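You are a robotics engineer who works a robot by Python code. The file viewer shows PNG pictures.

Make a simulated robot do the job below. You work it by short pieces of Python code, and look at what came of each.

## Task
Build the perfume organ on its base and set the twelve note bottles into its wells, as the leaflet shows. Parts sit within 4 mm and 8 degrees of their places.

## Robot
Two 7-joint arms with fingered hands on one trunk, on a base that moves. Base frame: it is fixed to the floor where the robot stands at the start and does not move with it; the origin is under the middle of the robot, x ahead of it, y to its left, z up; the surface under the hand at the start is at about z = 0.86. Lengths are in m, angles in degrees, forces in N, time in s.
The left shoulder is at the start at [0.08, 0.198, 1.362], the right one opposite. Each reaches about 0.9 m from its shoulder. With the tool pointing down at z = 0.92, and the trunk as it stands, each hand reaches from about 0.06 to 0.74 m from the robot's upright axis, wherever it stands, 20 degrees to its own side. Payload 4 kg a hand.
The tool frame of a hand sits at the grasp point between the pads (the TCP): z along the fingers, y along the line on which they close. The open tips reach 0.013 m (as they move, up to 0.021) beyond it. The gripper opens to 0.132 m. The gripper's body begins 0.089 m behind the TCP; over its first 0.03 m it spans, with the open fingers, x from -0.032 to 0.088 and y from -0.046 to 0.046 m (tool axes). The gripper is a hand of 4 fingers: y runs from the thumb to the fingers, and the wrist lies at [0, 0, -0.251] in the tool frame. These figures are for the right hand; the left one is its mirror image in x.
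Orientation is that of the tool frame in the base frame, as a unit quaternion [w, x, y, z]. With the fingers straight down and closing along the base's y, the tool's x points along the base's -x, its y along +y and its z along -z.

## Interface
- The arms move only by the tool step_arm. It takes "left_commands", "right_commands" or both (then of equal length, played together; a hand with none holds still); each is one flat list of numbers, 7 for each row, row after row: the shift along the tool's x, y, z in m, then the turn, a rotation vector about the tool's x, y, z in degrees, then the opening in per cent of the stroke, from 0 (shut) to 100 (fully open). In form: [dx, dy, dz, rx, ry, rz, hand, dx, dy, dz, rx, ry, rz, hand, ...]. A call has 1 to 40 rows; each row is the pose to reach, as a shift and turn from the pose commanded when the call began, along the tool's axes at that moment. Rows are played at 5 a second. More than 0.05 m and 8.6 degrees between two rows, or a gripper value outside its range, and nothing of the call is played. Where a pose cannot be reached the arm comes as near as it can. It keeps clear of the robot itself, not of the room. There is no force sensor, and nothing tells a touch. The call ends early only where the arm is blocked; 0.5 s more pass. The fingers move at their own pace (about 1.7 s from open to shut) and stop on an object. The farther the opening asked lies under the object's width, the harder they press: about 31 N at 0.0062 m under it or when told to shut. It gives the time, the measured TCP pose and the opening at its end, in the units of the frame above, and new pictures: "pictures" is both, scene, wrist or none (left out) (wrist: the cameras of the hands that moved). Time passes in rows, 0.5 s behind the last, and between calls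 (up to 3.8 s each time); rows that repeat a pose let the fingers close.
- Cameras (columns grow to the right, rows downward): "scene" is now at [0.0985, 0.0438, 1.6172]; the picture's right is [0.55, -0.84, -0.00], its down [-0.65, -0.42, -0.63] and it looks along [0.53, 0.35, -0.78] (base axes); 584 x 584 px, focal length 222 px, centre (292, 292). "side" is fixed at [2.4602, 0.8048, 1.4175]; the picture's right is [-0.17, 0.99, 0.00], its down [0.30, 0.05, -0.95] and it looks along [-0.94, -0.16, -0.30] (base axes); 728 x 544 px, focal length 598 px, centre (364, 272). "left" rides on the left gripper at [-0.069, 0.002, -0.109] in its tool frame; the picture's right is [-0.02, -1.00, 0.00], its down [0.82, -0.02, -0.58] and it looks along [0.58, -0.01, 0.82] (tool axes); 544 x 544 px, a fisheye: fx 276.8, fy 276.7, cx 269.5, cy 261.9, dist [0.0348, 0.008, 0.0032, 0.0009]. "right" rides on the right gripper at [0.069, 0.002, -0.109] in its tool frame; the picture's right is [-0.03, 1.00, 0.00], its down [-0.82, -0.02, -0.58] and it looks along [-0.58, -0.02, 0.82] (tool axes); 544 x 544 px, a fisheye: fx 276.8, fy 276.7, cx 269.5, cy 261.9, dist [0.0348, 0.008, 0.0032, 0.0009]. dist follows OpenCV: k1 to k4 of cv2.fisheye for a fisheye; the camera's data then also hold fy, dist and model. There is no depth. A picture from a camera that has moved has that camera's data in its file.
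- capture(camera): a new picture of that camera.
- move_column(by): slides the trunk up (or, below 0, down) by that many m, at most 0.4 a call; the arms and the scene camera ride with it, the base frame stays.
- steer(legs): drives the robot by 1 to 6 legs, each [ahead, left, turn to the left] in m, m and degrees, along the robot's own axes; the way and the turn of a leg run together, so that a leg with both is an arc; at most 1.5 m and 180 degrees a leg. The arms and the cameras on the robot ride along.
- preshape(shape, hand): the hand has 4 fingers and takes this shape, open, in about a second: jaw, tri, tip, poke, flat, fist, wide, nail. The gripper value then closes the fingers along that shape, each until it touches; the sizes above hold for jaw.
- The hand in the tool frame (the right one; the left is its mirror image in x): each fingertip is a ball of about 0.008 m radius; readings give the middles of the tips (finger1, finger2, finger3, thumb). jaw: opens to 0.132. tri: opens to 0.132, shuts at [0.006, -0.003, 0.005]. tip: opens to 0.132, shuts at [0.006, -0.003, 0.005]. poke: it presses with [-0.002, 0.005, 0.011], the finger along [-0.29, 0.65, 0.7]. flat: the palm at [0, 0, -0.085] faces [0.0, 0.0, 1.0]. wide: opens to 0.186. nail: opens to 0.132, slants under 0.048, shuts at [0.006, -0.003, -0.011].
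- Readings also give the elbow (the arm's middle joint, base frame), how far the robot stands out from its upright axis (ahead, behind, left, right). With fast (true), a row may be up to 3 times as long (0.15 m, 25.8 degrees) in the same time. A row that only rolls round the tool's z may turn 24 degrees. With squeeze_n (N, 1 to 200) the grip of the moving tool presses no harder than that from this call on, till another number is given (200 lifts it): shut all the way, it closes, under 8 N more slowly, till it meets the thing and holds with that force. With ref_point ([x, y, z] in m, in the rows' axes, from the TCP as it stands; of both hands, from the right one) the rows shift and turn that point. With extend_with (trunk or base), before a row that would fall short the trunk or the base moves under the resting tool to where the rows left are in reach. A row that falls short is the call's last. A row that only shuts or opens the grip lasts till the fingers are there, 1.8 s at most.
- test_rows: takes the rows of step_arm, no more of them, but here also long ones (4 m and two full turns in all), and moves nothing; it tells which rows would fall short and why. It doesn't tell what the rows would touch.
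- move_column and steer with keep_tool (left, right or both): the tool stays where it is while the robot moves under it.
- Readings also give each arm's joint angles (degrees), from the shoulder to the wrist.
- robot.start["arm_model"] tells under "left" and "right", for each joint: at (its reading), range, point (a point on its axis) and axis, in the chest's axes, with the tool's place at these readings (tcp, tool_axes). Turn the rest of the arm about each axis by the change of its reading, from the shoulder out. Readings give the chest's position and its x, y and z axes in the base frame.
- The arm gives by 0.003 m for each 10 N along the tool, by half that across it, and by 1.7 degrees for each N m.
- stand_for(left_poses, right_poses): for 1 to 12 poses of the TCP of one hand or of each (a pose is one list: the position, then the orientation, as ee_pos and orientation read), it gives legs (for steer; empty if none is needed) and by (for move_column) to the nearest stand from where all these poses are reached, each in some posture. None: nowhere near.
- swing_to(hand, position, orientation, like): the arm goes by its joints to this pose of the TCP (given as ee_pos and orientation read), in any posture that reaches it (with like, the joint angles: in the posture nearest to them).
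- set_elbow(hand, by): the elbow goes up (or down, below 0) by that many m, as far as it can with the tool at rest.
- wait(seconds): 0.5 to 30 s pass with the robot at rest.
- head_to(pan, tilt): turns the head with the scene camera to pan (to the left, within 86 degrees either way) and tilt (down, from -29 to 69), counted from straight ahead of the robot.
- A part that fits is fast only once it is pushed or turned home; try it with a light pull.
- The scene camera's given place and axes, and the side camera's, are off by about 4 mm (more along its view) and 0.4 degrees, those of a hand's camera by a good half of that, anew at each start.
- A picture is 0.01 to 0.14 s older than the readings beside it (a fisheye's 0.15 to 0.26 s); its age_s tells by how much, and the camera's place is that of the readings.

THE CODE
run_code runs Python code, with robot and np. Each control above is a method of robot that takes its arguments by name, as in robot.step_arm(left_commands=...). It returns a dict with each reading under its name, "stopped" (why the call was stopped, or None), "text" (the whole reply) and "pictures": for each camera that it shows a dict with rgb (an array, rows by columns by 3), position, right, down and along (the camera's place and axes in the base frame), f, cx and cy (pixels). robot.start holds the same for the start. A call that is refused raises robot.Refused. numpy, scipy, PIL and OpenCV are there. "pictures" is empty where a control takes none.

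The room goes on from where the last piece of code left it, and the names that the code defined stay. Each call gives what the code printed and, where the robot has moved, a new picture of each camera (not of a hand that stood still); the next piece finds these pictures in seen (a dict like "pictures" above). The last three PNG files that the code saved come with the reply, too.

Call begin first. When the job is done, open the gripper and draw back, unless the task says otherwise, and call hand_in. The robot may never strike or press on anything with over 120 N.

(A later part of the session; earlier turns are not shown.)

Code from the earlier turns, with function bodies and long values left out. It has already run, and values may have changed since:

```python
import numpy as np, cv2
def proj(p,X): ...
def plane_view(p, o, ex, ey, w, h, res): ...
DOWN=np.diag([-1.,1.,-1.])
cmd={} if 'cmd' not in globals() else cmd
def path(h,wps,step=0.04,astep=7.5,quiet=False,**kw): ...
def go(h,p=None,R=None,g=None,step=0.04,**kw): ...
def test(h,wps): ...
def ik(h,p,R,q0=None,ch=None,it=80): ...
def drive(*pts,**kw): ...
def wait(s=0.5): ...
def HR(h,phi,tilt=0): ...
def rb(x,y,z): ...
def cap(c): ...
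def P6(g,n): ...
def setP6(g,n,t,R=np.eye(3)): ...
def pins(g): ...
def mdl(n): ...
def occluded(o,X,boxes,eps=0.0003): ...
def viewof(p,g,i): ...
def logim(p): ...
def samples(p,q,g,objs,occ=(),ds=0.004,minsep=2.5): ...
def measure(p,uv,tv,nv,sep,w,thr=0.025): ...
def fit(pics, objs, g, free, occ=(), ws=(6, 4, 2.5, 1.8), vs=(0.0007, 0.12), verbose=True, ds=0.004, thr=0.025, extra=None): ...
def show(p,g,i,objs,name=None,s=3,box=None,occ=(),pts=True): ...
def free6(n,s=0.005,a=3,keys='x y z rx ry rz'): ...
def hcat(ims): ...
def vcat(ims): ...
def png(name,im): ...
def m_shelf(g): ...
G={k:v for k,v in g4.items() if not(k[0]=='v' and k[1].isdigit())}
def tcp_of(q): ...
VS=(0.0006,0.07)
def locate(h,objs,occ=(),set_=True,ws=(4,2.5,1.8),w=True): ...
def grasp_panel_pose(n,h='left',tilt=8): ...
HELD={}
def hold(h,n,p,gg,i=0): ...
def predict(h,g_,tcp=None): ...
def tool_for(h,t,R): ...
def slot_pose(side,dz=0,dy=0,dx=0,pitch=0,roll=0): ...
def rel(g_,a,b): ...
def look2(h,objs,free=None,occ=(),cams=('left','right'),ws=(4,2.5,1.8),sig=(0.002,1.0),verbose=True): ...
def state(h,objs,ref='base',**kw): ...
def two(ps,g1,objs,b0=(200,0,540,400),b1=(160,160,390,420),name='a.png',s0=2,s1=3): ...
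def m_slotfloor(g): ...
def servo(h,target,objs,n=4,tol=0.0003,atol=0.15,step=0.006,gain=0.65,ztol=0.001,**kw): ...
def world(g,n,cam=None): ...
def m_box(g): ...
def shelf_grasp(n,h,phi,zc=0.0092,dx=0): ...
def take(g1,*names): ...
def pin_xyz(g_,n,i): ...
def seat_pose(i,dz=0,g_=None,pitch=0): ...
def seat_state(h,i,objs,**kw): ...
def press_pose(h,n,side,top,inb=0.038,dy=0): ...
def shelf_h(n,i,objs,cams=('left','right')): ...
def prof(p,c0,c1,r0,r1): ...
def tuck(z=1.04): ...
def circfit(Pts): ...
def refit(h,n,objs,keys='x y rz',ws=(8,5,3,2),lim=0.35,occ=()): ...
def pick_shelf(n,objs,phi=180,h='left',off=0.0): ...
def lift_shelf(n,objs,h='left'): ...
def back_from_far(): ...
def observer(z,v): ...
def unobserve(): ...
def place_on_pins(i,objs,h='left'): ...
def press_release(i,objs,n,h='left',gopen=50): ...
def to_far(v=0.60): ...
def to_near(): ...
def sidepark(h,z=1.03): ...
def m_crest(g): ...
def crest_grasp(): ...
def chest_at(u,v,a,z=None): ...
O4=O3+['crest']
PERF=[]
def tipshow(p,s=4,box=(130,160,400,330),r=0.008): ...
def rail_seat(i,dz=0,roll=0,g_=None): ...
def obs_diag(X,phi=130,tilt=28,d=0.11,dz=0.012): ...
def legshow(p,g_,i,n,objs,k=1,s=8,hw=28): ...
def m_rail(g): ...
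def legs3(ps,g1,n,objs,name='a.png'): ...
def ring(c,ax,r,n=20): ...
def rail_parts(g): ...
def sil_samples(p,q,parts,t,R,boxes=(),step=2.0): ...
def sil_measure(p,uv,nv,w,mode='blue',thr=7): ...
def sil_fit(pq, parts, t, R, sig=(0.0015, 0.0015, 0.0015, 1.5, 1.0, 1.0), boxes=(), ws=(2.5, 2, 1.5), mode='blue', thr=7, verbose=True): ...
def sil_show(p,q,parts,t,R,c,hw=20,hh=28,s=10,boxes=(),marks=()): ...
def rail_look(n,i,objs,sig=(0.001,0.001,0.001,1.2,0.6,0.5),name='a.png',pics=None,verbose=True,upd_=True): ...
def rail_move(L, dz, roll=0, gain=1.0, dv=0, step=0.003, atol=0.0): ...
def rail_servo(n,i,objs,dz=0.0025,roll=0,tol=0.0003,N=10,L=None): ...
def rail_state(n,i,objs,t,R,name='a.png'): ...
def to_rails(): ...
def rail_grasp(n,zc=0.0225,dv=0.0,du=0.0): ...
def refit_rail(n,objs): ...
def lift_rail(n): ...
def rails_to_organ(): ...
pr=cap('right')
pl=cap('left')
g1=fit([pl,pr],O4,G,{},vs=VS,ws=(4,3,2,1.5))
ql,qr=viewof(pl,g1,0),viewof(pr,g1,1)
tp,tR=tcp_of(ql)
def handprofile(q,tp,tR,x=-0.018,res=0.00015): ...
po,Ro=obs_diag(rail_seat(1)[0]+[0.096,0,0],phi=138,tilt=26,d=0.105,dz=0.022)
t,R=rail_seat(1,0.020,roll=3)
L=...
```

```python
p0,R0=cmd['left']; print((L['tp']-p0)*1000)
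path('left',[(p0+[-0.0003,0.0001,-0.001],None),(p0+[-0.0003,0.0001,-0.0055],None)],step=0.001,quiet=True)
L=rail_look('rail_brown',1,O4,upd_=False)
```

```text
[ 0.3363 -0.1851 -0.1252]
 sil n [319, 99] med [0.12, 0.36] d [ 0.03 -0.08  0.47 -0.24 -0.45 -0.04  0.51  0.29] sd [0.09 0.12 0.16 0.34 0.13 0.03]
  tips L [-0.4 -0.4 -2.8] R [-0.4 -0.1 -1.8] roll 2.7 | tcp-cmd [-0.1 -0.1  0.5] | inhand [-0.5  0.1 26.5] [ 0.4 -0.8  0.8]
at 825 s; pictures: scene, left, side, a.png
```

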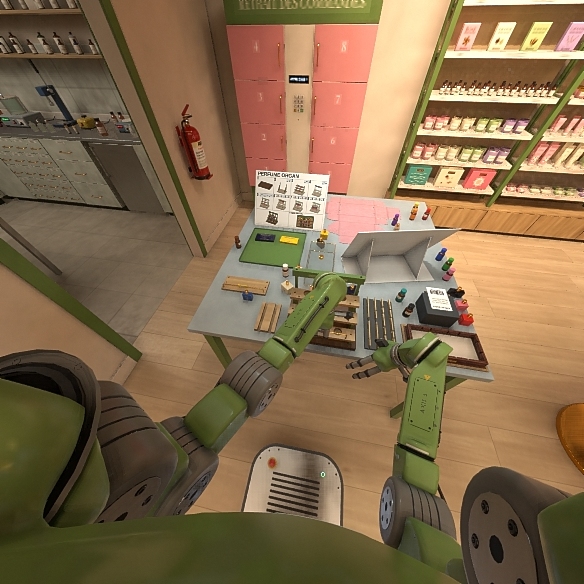

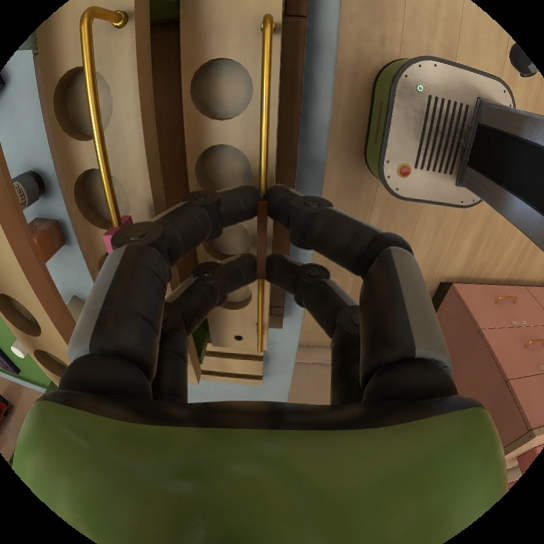

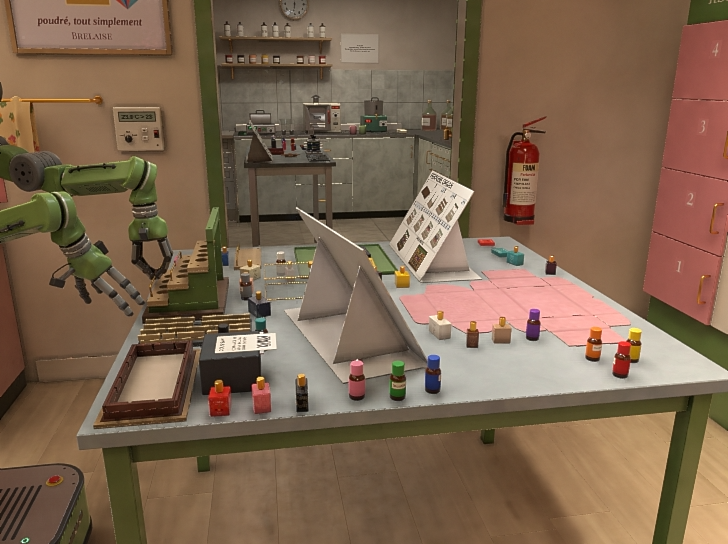

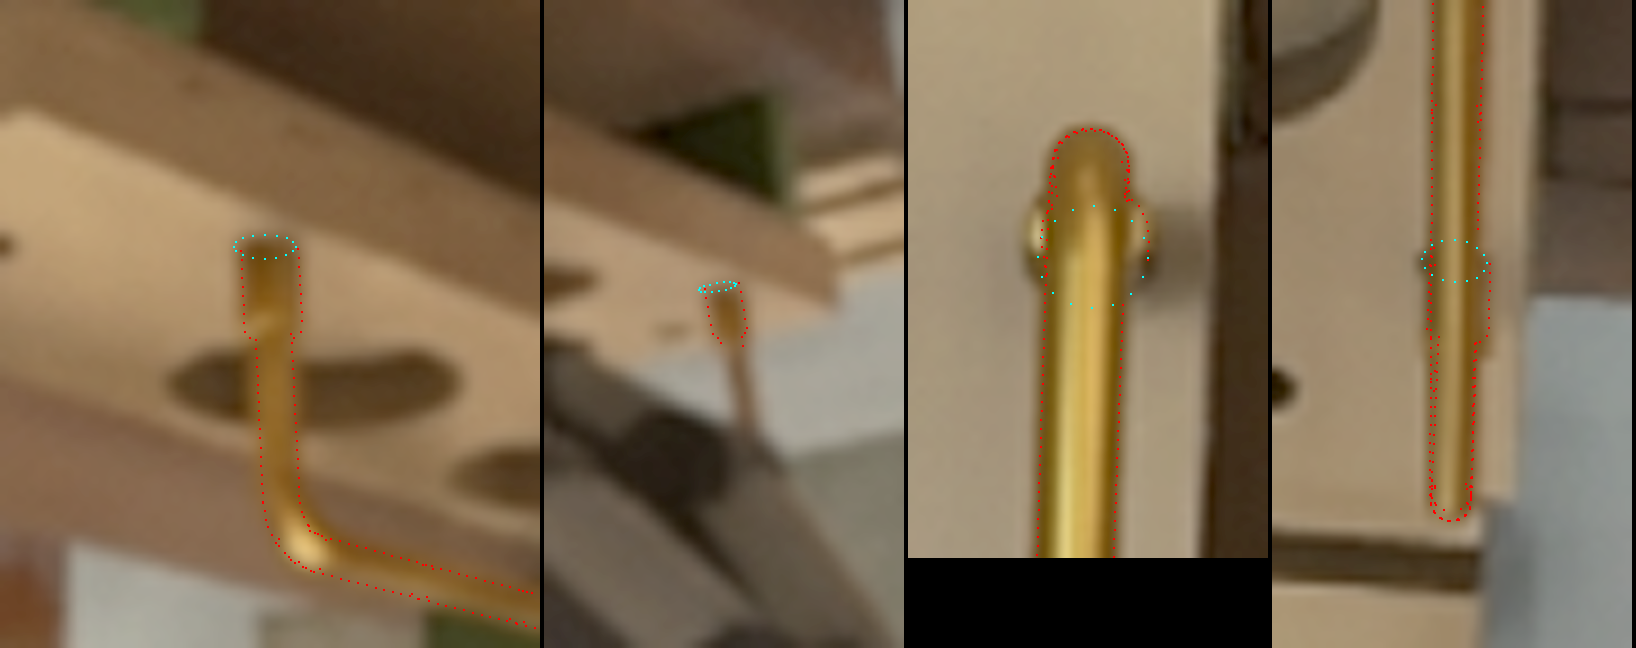

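```python
for d in (0.003,0.0035,0.003):
    go('left',cmd['left'][0]+[0,0.0001,-d],step=0.001,quiet=True); L=rail_look('rail_brown',1,O4,upd_=False,verbose=False)
    if L['tp'][2]-cmd['left'][0][2]>0.0022: break
```

```text
tips L [-0.3 -0.4 -5.2] R [-0.4 -0.2 -7.2] roll 2.8 | tcp-cmd [-0.3 -0.5  0.5] | inhand [-0.7  0.1 27.5] [0.4 0.1 0.9]
  tips L [-0.5  0.5 -9.5] R [-0.5  0.6 -8.7] roll 3.7 | tcp-cmd [-0.5 -0.2  0.3] | inhand [-0.6  0.4 26.7] [-0.6 -0.7  0.9]
  tips L [-0.4  1.2 -9.7] R [-0.4  1.3 -9.1] roll 3.0 | tcp-cmd [-0.2  0.9  2.8] | inhand [-0.5  0.1 26.5] [ 0.4 -0.6  0.9]
at 829 s; pictures: scene, left, side, a.png
```

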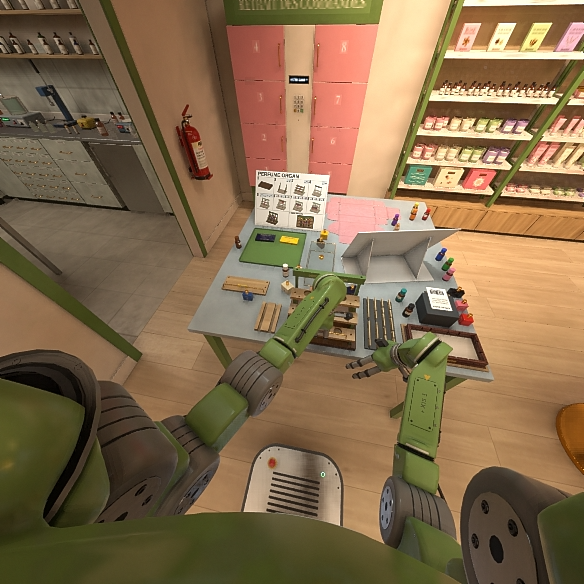

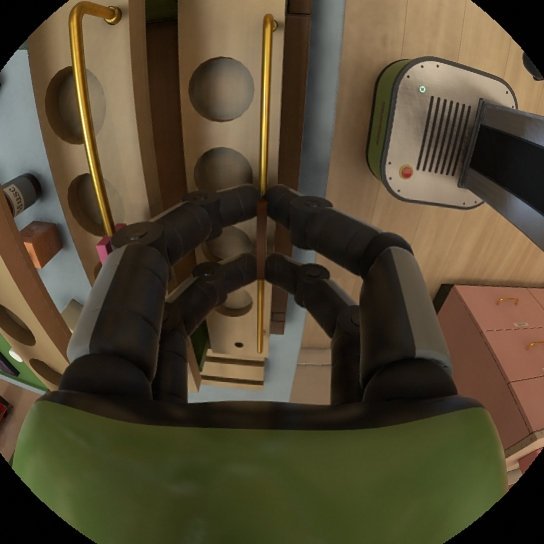

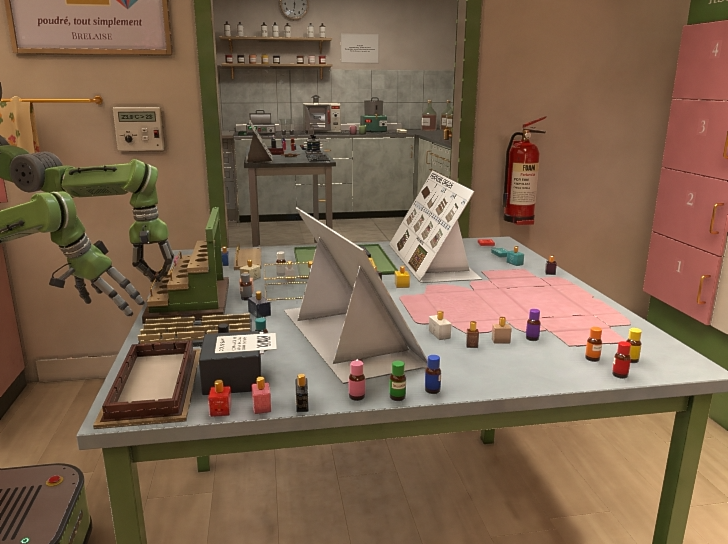

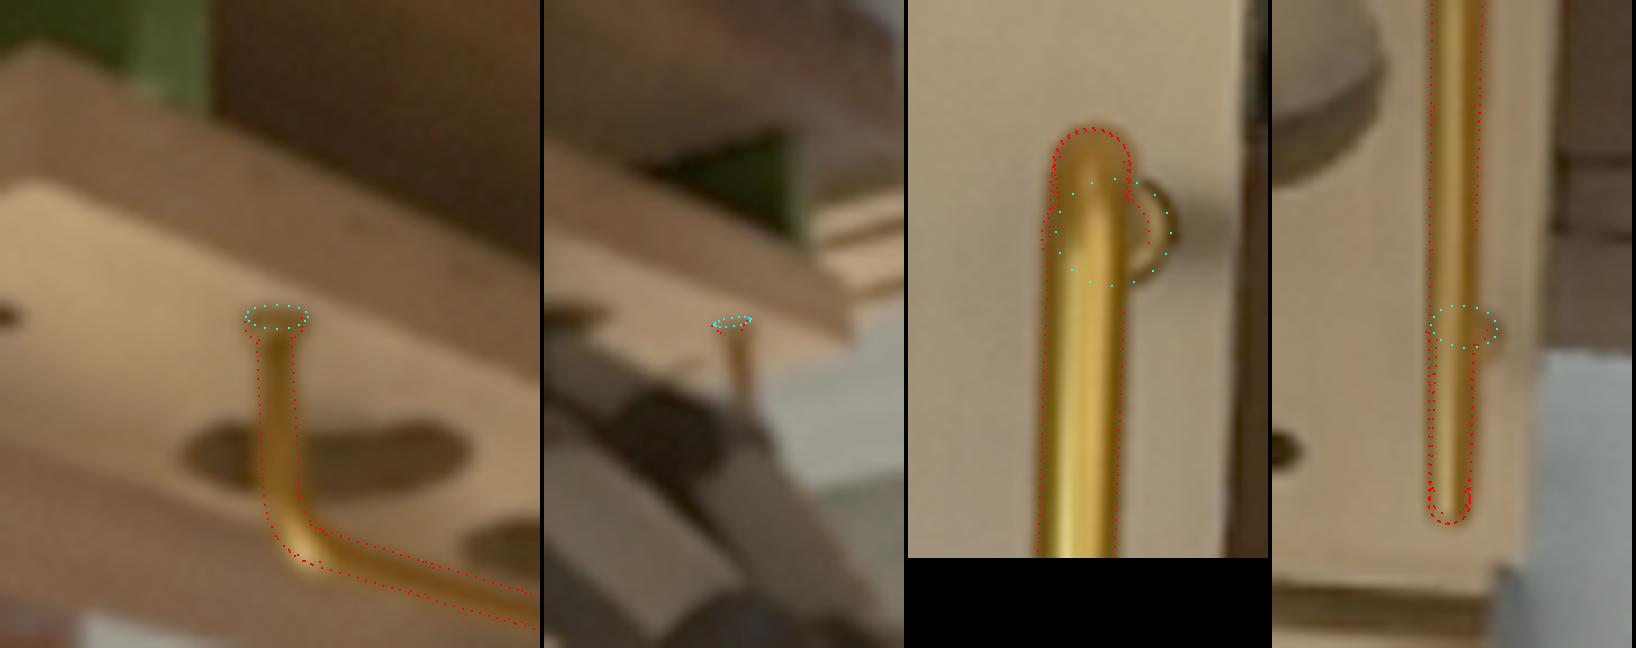

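```python
go('left',cmd['left'][0]+[0,0,0.002],step=0.002,quiet=True)
go('left',g=8,quiet=True)
p0,R0=cmd['left']; path('left',[(p0+[0,-0.0005,0.020],None,None,0.005),(p0+[0,-0.035,0.04],None,None,0.015)],quiet=True)
rail_state('rail_brown',1,O4,*rail_seat(1,0.001,1.0))
HELD.pop('left')
```

```text
sil n [162, 140] med [0.18, 0.37] d [ 0.03 -0.02  0.95  0.15 -0.1   0.1  -1.07  0.24] sd [0.14 0.26 0.18 0.74 0.14 0.08]
rail_brown rel. seat mm [ 0.3 -0.4  2.1] deg [ 0.5 -0.2  0. ]
at 834 s; pictures: scene, left, side, a.png
```

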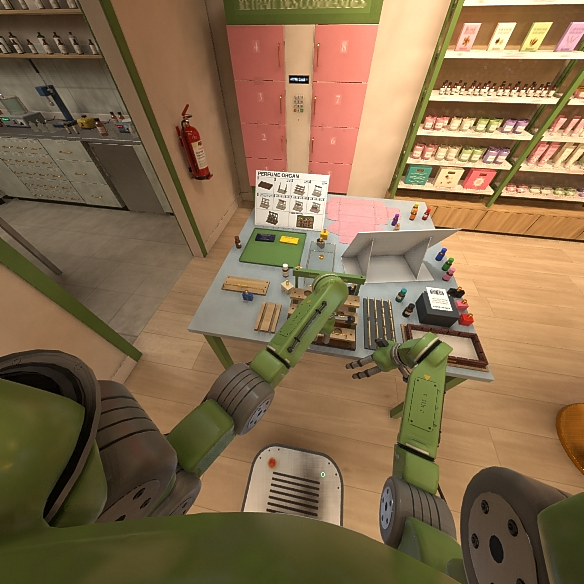

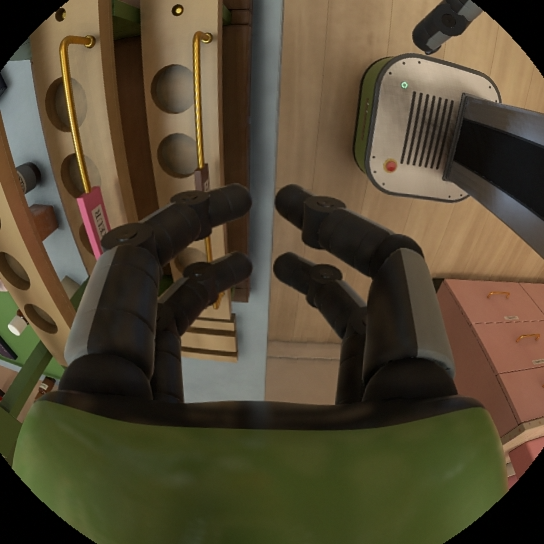

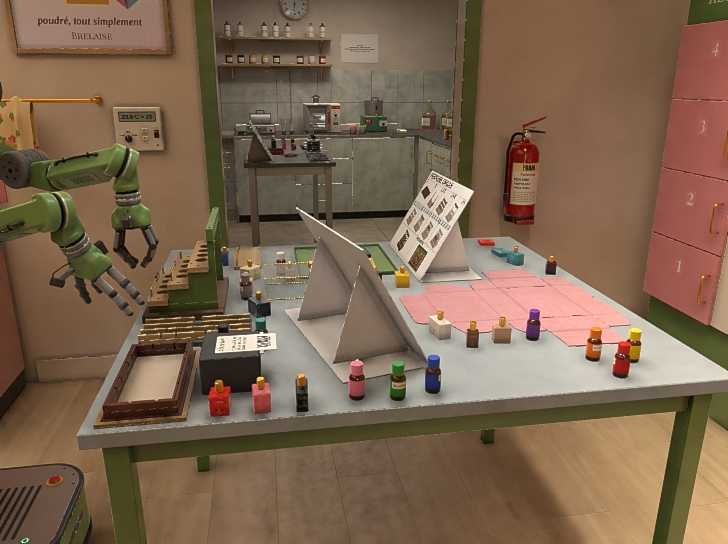

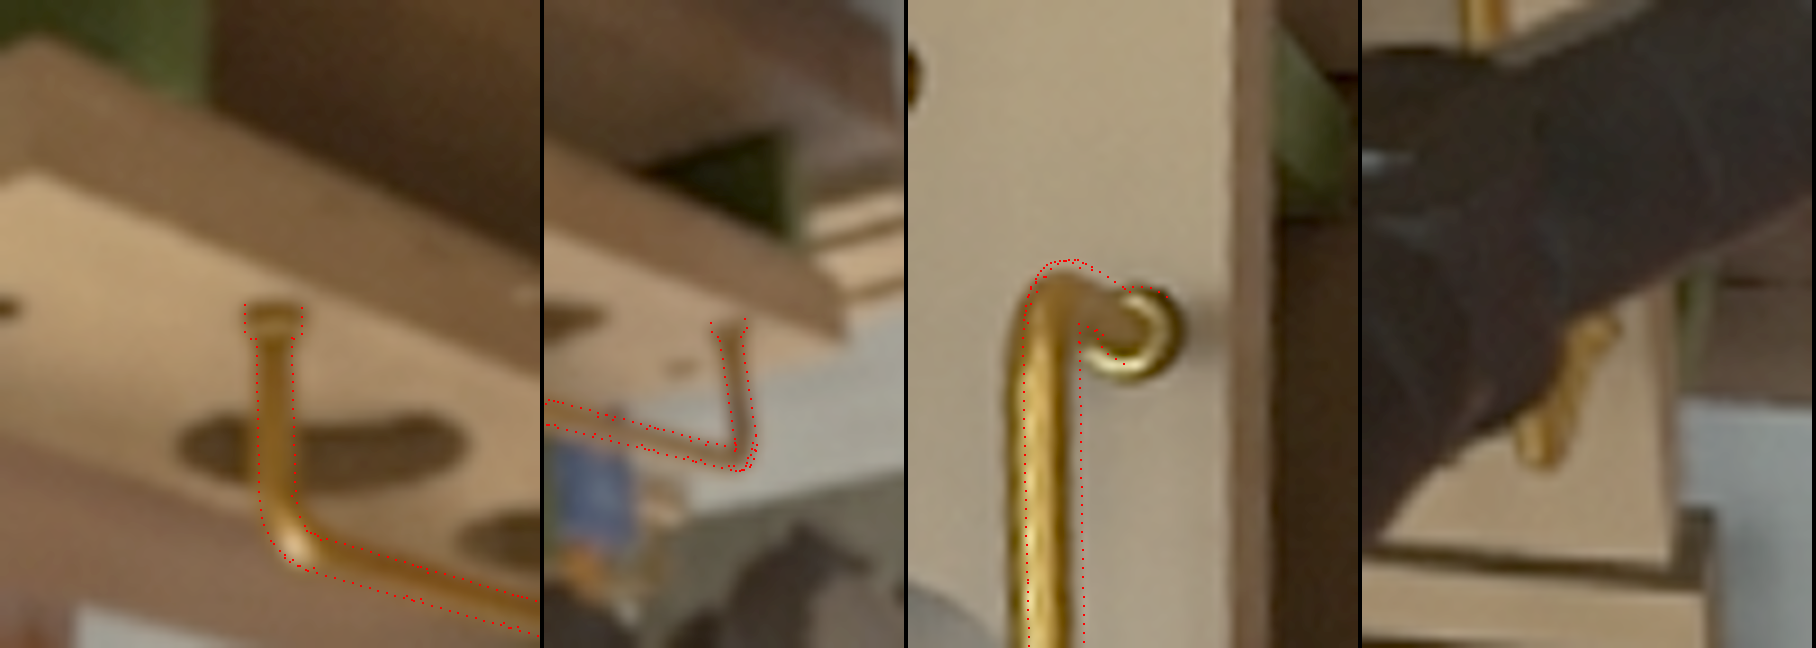

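```python
setP6(G,'rail_brown',*rail_seat(1,0.001,0))
to_rails()
G['rail_yellow.z']=0.873
n='rail_yellow'; pg,Rg=rail_grasp(n); go('left',pg+[0,0,0.06],Rg,g=8.0,step=0.03,quiet=True)
for dz in (0.025,0.009):
    p,g1=refit_rail(n,['holder']); pg,Rg=rail_grasp(n,0.0225,0.0012,-0.0007); go('left',pg+[0,0,dz],Rg,step=0.006,quiet=True)
p,g1=refit_rail(n,['holder'])
q=viewof(p,g1,0); print(proj(q,PERF[4]))
png('a.png',sil_show(p,q,rail_parts(G),*P6(G,n),(290,185),130,185,3,marks=[np.array(PERF),ring(PERF[4],(0,0,1),0.007)]))
```

```text
robot [ 0.801 -0.87  90.3  ] out [0.56, 0.275, 0.275, 0.625]
robot [ 0.803 -0.678 90.2  ] out [0.563, 0.275, 0.275, 0.628]
 refit rail_yellow [-0.2  0.5 -0.2] rx 0.5 med 0.16 tcp-cmd [-1.  -0.2  1.3] tcp in rail [-0.8 -0.  89. ]
 refit rail_yellow [-0.3  0.5 -0.1] rx 0.7 med 0.12 tcp-cmd [-0.8  0.  -0.1] tcp in rail [-1.2  1.2 52.5]
 refit rail_yellow [ 0.  -0.4 -0.2] rx 0.9 med 0.14 tcp-cmd [-0.5  1.5  1. ] tcp in rail [-1.2  3.3 37.7]
[[366.7613 174.7054]]
at 851 s; pictures: scene, right, left, side, a.png
```

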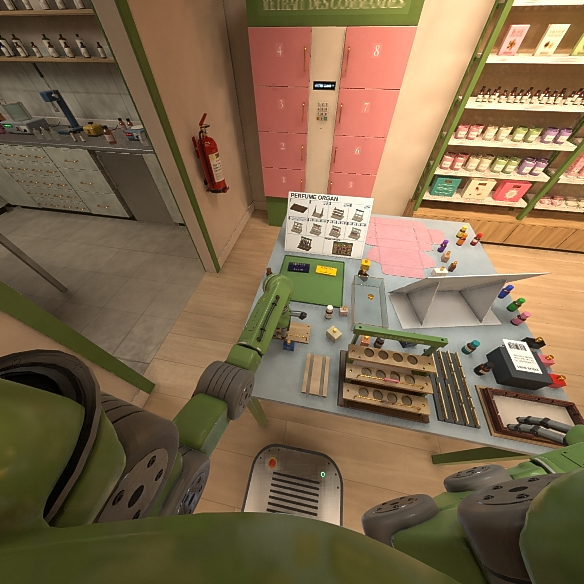

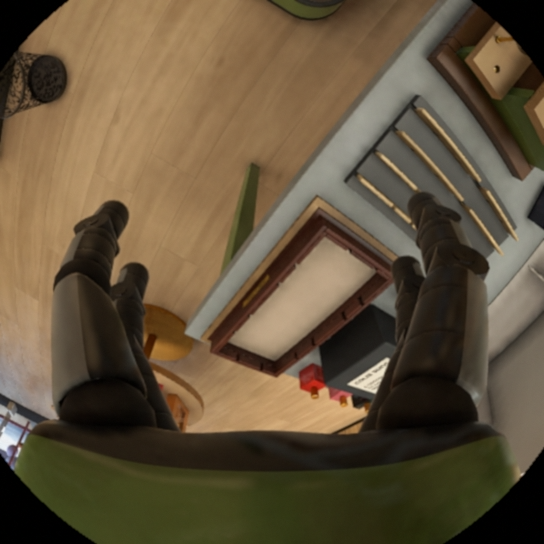

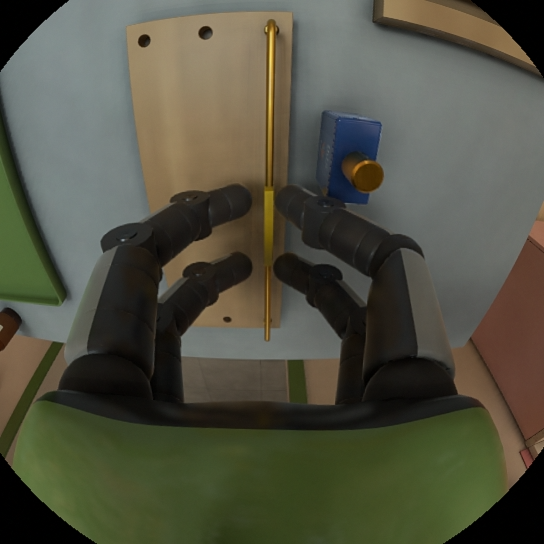

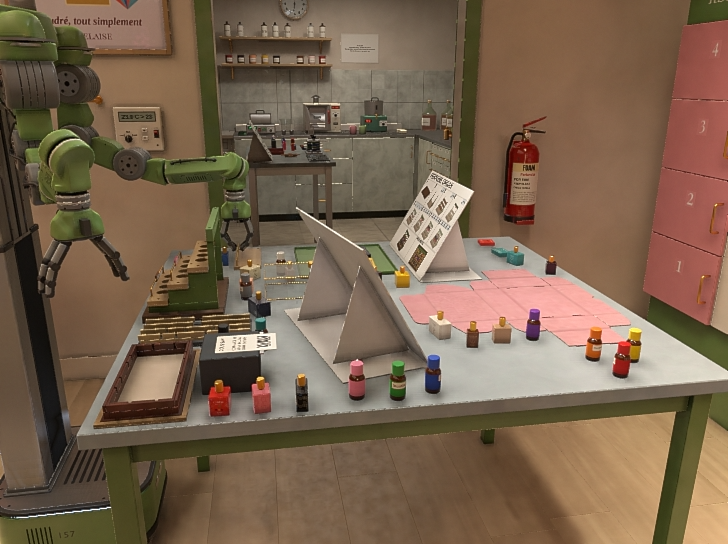

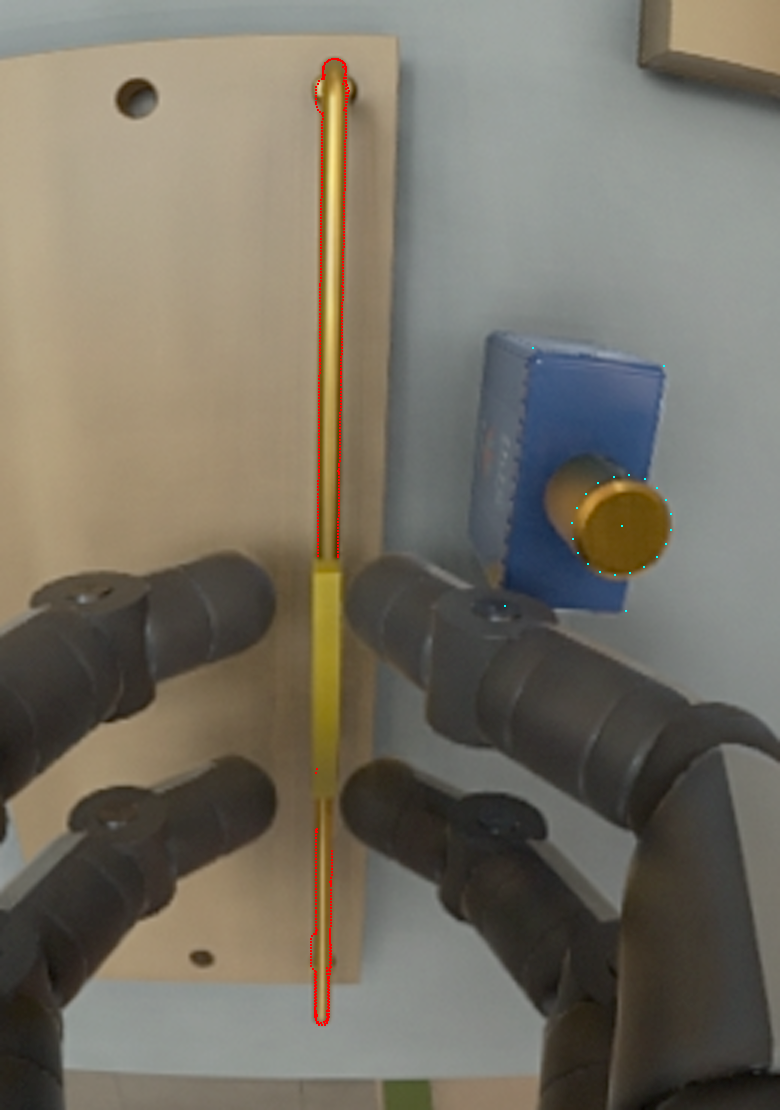

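```python
pg,Rg=rail_grasp(n,0.0225,0.0008,-0.0007); path('left',[(pg+[0,0,0.008],Rg,None,0.002),(pg,Rg,None,0.003)],quiet=True)
p,g1=refit_rail(n,['holder']); q=viewof(p,g1,0)
png('a.png',sil_show(p,q,rail_parts(G),*P6(G,n),(290,185),130,185,3,marks=[np.array(PERF),ring(PERF[4],(0,0,1),0.007)]))
```

```text
refit rail_yellow [0.  0.3 0. ] rx 1.3 med 0.14 tcp-cmd [ 1.3 -0.5 -2.3] tcp in rail [ 0.6  0.1 25.2]
at 853 s; pictures: scene, left, side, a.png
```

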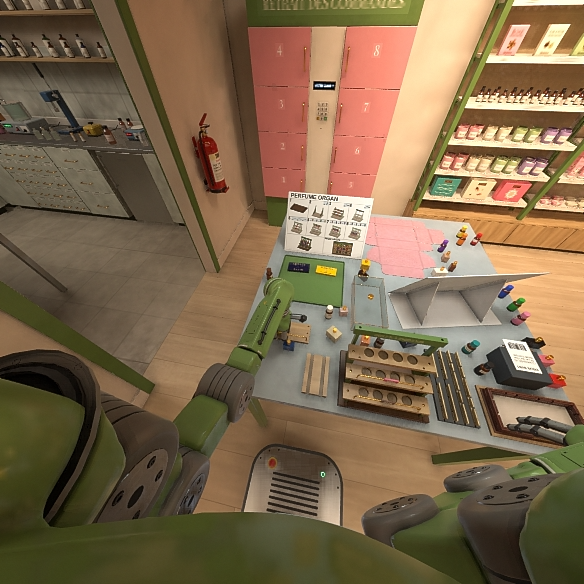

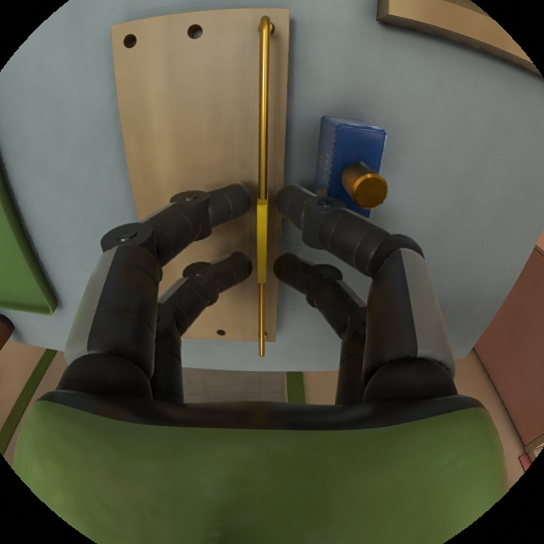

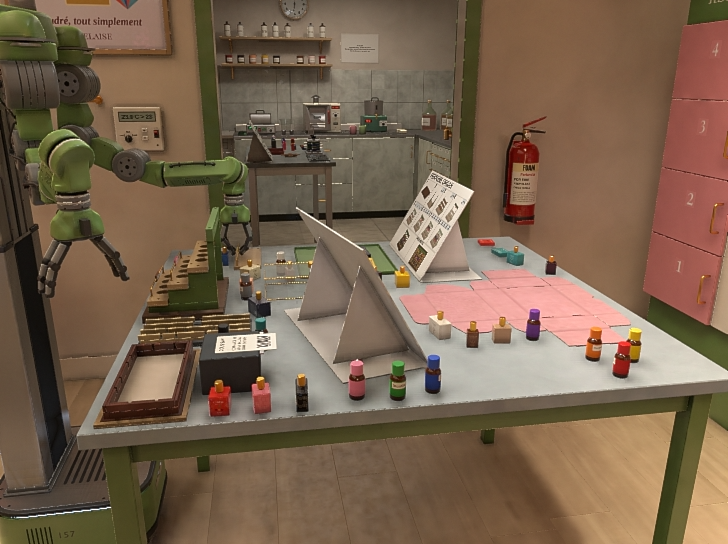

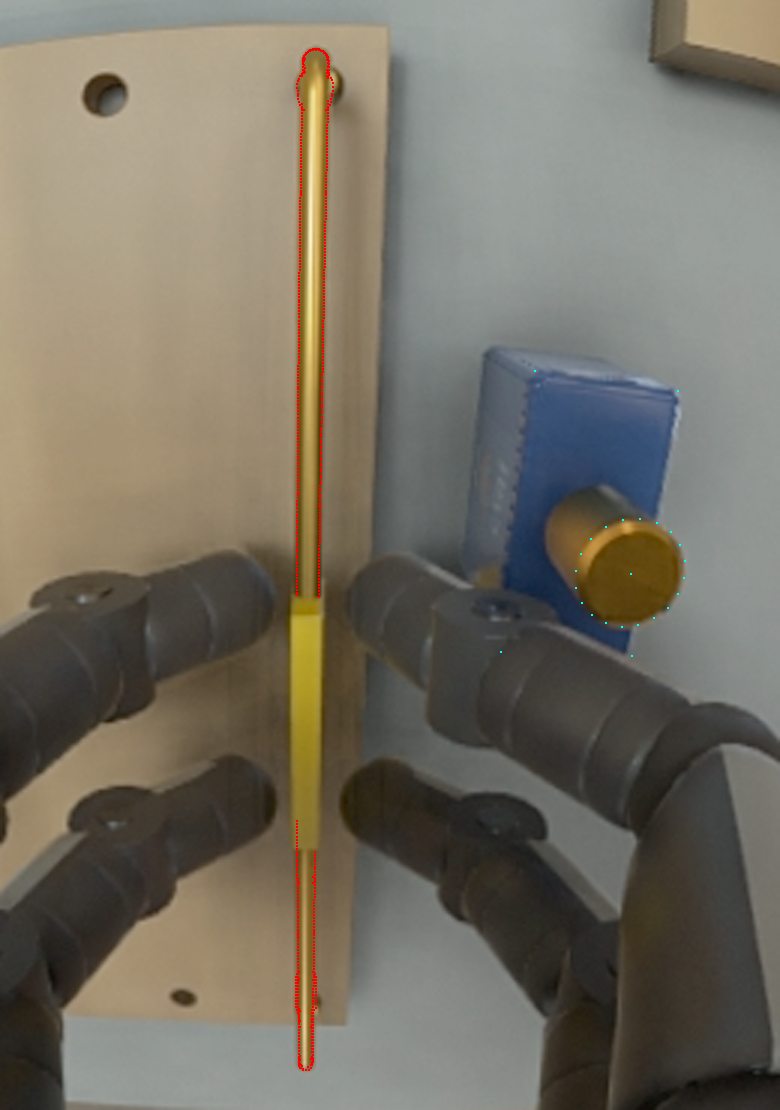

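```python
lift_rail('rail_yellow'); HELD['left']=('rail_yellow',np.array([0.0006,0,0.0252]),DOWN.copy())
path('left',[(rb(0.48,0.2,1.05),HR('left',180),None,0.03)],quiet=True)
drive((0.80,-0.87,90),(1.03,-0.85,90))
t,R=rail_seat(3,0.022,roll=7); pt,Rt=tool_for('left',t+[0,-0.012,0],R); print(pt)
po,Ro=obs_diag(rail_seat(3)[0]+[0.096,0,0],phi=135,tilt=26,d=0.105,dz=0.018); print(po,ik('right',po,Ro))
test('left',[(pt+[-0.08,-0.07,0.005],Rt),(pt+[0,-0.04,0.005],Rt),(pt,Rt),(pt+[0,0.012,-0.022],Rt)])
test('right',[(rb(0.42,-0.42,1.03),HR('right',75,0)),([1.30,-0.37,1.03],HR('right',115,20)),(po,Ro)])
```

```text
left at [ 0.6713 -0.1554  0.8975] err mm [-0.6 -0.9 -0.2] deg [ 0.1 -0.1  0.1] w 0.0011 q [-8.8, -5.0, 57.9, 39.8, 37.2, -113.1, 44.9]
robot [ 0.802 -0.876 90.3  ] out [0.537, 0.275, 0.275, 0.627]
robot [ 1.028 -0.843 90.6  ] out [0.54, 0.275, 0.275, 0.629]
[ 1.0405 -0.2649  1.0393]
[ 1.2035 -0.3302  1.0103] (array([  8.959 , -21.047 ,  57.6828,  79.0944, 158.1844, 122.7854,   0.2608]), np.float64(0.00017326970481155733))
every row is in reach
left fingertips at the last pose, as now bent (base frame): [[1.079, 0.13, 1.014], [1.045, 0.118, 1.015], [1.05, 0.105, 1.012], [1.085, 0.117, 1.014]]
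every row is in reach
right fingertips at the last pose, as now bent (base frame): [[1.223, 0.029, 0.997], [1.194, 0.043, 1.013], [1.257, 0.176, 1.014], [1.286, 0.163, 0.998]]
at 863 s; pictures: scene, right, left, side
```

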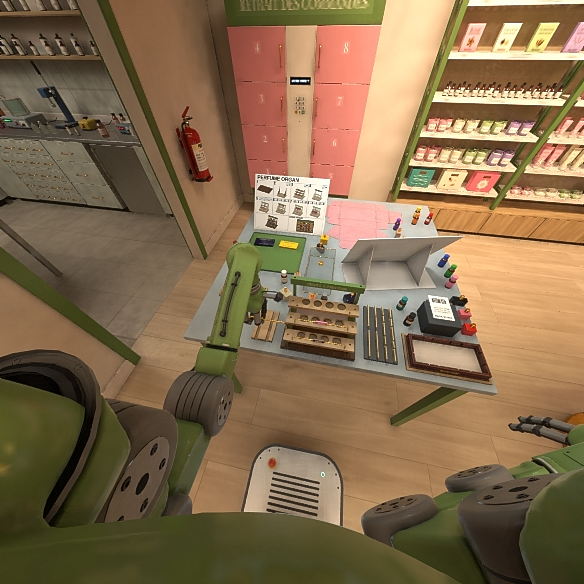

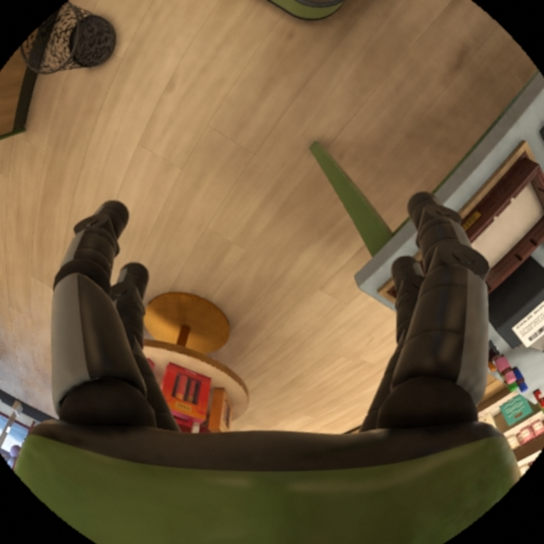

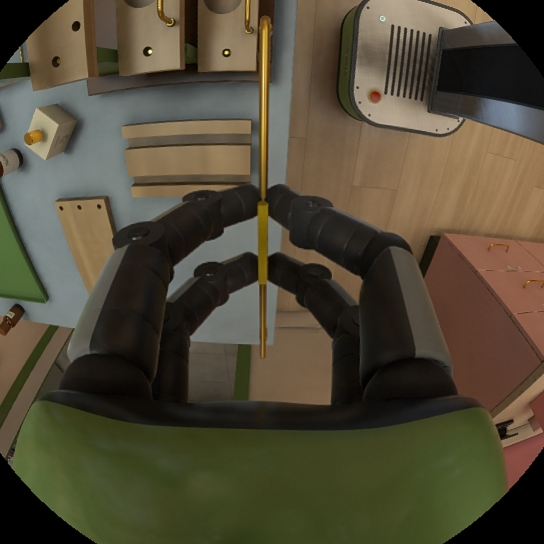

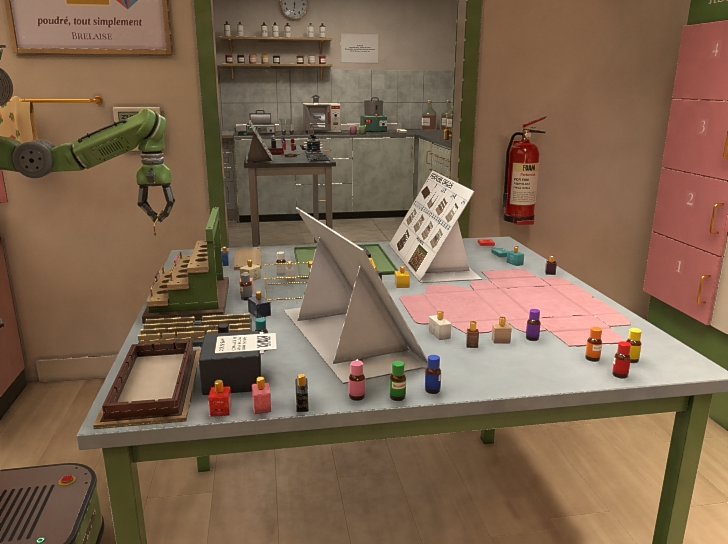

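```python
t,R=rail_seat(3,0.020,roll=8); pt,Rt=tool_for('left',t+[0,-0.012,0],R)
path('left',[(pt+[-0.08,-0.07,0.008],Rt),(pt+[0,-0.04,0.005],Rt),(pt,Rt,None,0.012)],step=0.03)
path('right',[(rb(0.42,-0.42,1.03),HR('right',75,0)),([1.30,-0.37,1.03],HR('right',115,20)),(po,Ro)],step=0.035)
for k in range(2): L=rail_look('rail_yellow',3,O4,pics=None if k==0 else L['pics'])
def knuckle_gap(tp,tR,hw=0.0495):
    tc,Rc=P6(G,'crest'); pts=np.array([[x,y,z] for x in(-0.027,0.027) for y,z in((hw,-0.039),(hw-0.0015,-0.05),(hw-0.0025,-0.033),(0.044,-0.085))]); X=((pts@tR.T+tp)-tc)@Rc
    return round(float((-G['cD']/2-X[:,1]).min()*1000),1)
print('gap',knuckle_gap(L['tp'],L['tR']))
```

```text
left at [ 1.0394 -0.2666  1.0378] err mm [-1.1 -1.3  0.6] deg [-0.1  0.   0.1] w 0.0015 q [-24.7, 10.8, 65.4, 30.2, 39.4, -123.0, 65.5]
right at [ 1.2015 -0.3295  1.0099] err mm [-2.   0.7 -0.4] deg [-0.4 -0.2 -0.1] w 0.1316 q [9.0, -23.8, 62.4, 76.2, 158.8, 121.6, 0.6]
 sil n [311, 106] med [0.23, 0.58] d [-0.72 -0.21  0.29 -0.14  0.31  0.46  0.71 -0.03] sd [0.12 0.11 0.16 0.32 0.12 0.03]
  tips L [ -2.6 -12.6  11.5] R [ -2.6 -10.9  11.2] roll 7.7 | tcp-cmd [-1.9 -0.8  1.1] | inhand [ 1.3 -0.2 24.9] [ 0.1  0.4 -0.4]
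 sil n [311, 105] med [0.21, 0.57] d [-0.   -0.02  0.14  0.03  0.08  0.02  0.69 -0.01] sd [0.11 0.11 0.16 0.32 0.11 0.03]
  tips L [ -2.6 -12.6  11.8] R [ -2.6 -10.9  11.2] roll 7.7 | tcp-cmd [-1.9 -0.8  1.1] | inhand [ 1.3 -0.2 24.7] [ 0.1  0.5 -0.4]
gap 16.1
at 870 s; pictures: scene, right, left, side, a.png
```

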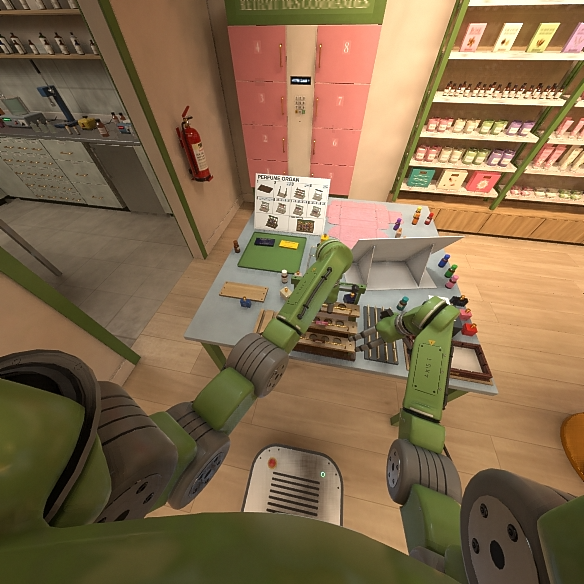

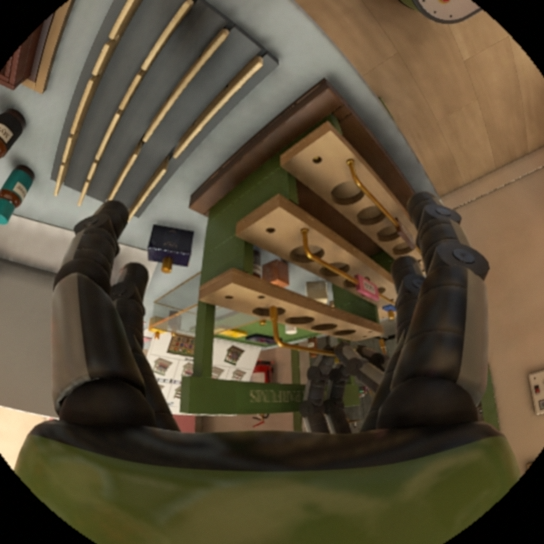

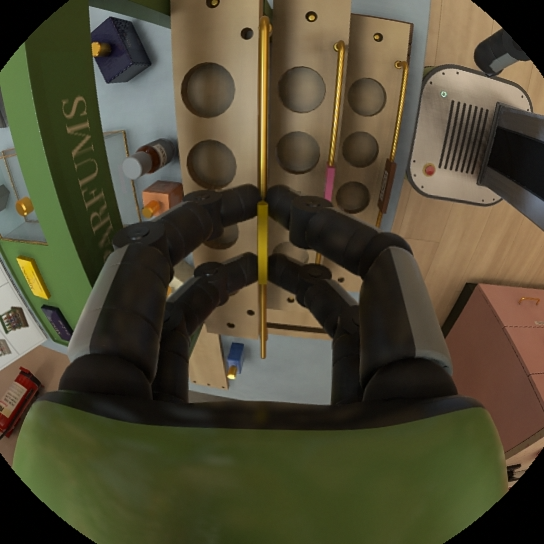

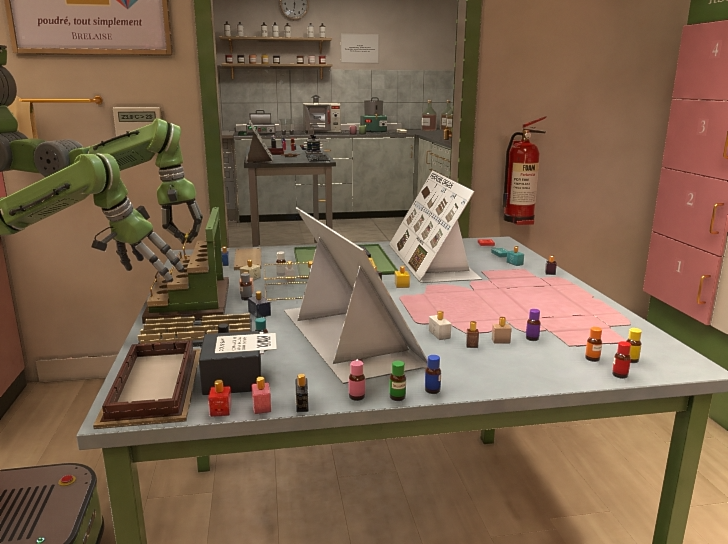

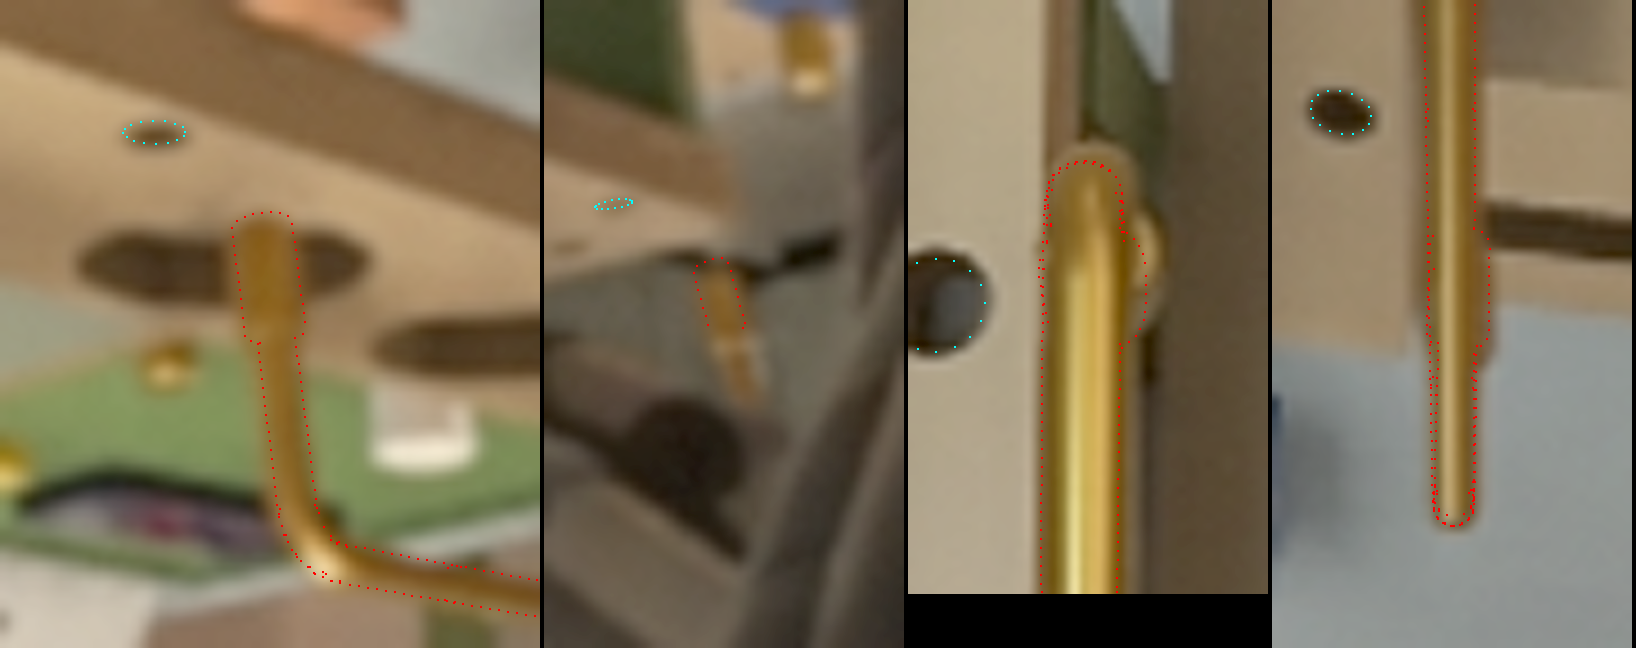

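```python
rail_move(L,0.0035,roll=8)
for k in range(2): L=rail_look('rail_yellow',3,O4,pics=None if k==0 else L['pics'])
print('gap',knuckle_gap(L['tp'],L['tR']))
rail_move(L,0.003,roll=8,gain=0.6); L=rail_look('rail_yellow',3,O4); print('gap',knuckle_gap(L['tp'],L['tR']))
```

```text
sil n [332, 97] med [0.17, 0.34] d [ 0.49 -0.19  0.53  0.28  0.01 -0.05  0.5   0.04] sd [0.09 0.09 0.15 0.27 0.11 0.03]
  tips L [2.2 1.5 5.2] R [2.2 1.5 5.5] roll 8.5 | tcp-cmd [1.8 1.4 1.4] | inhand [ 0.8 -0.3 24.2] [-0.2  0.5 -0.4]
 sil n [331, 96] med [0.16, 0.32] d [0.   0.01 0.02 0.04 0.01 0.   0.49 0.06] sd [0.09 0.09 0.15 0.27 0.11 0.03]
  tips L [2.2 1.5 5.2] R [2.2 1.5 5.5] roll 8.5 | tcp-cmd [1.8 1.4 1.4] | inhand [ 0.8 -0.3 24.2] [-0.2  0.5 -0.4]
gap 3.3
 sil n [333, 102] med [0.15, 0.28] d [-0.05 -0.09  0.03 -0.24 -0.04 -0.01  0.51  0.24] sd [0.09 0.09 0.15 0.26 0.11 0.03]
  tips L [ 0.6 -0.1  2.2] R [ 0.6 -0.2  3.7] roll 8.0 | tcp-cmd [ 0.5 -0.7 -0. ] | inhand [ 0.9 -0.4 24.1] [ 0.   0.4 -0.4]
gap 4.6
at 874 s; pictures: scene, left, side, a.png
```

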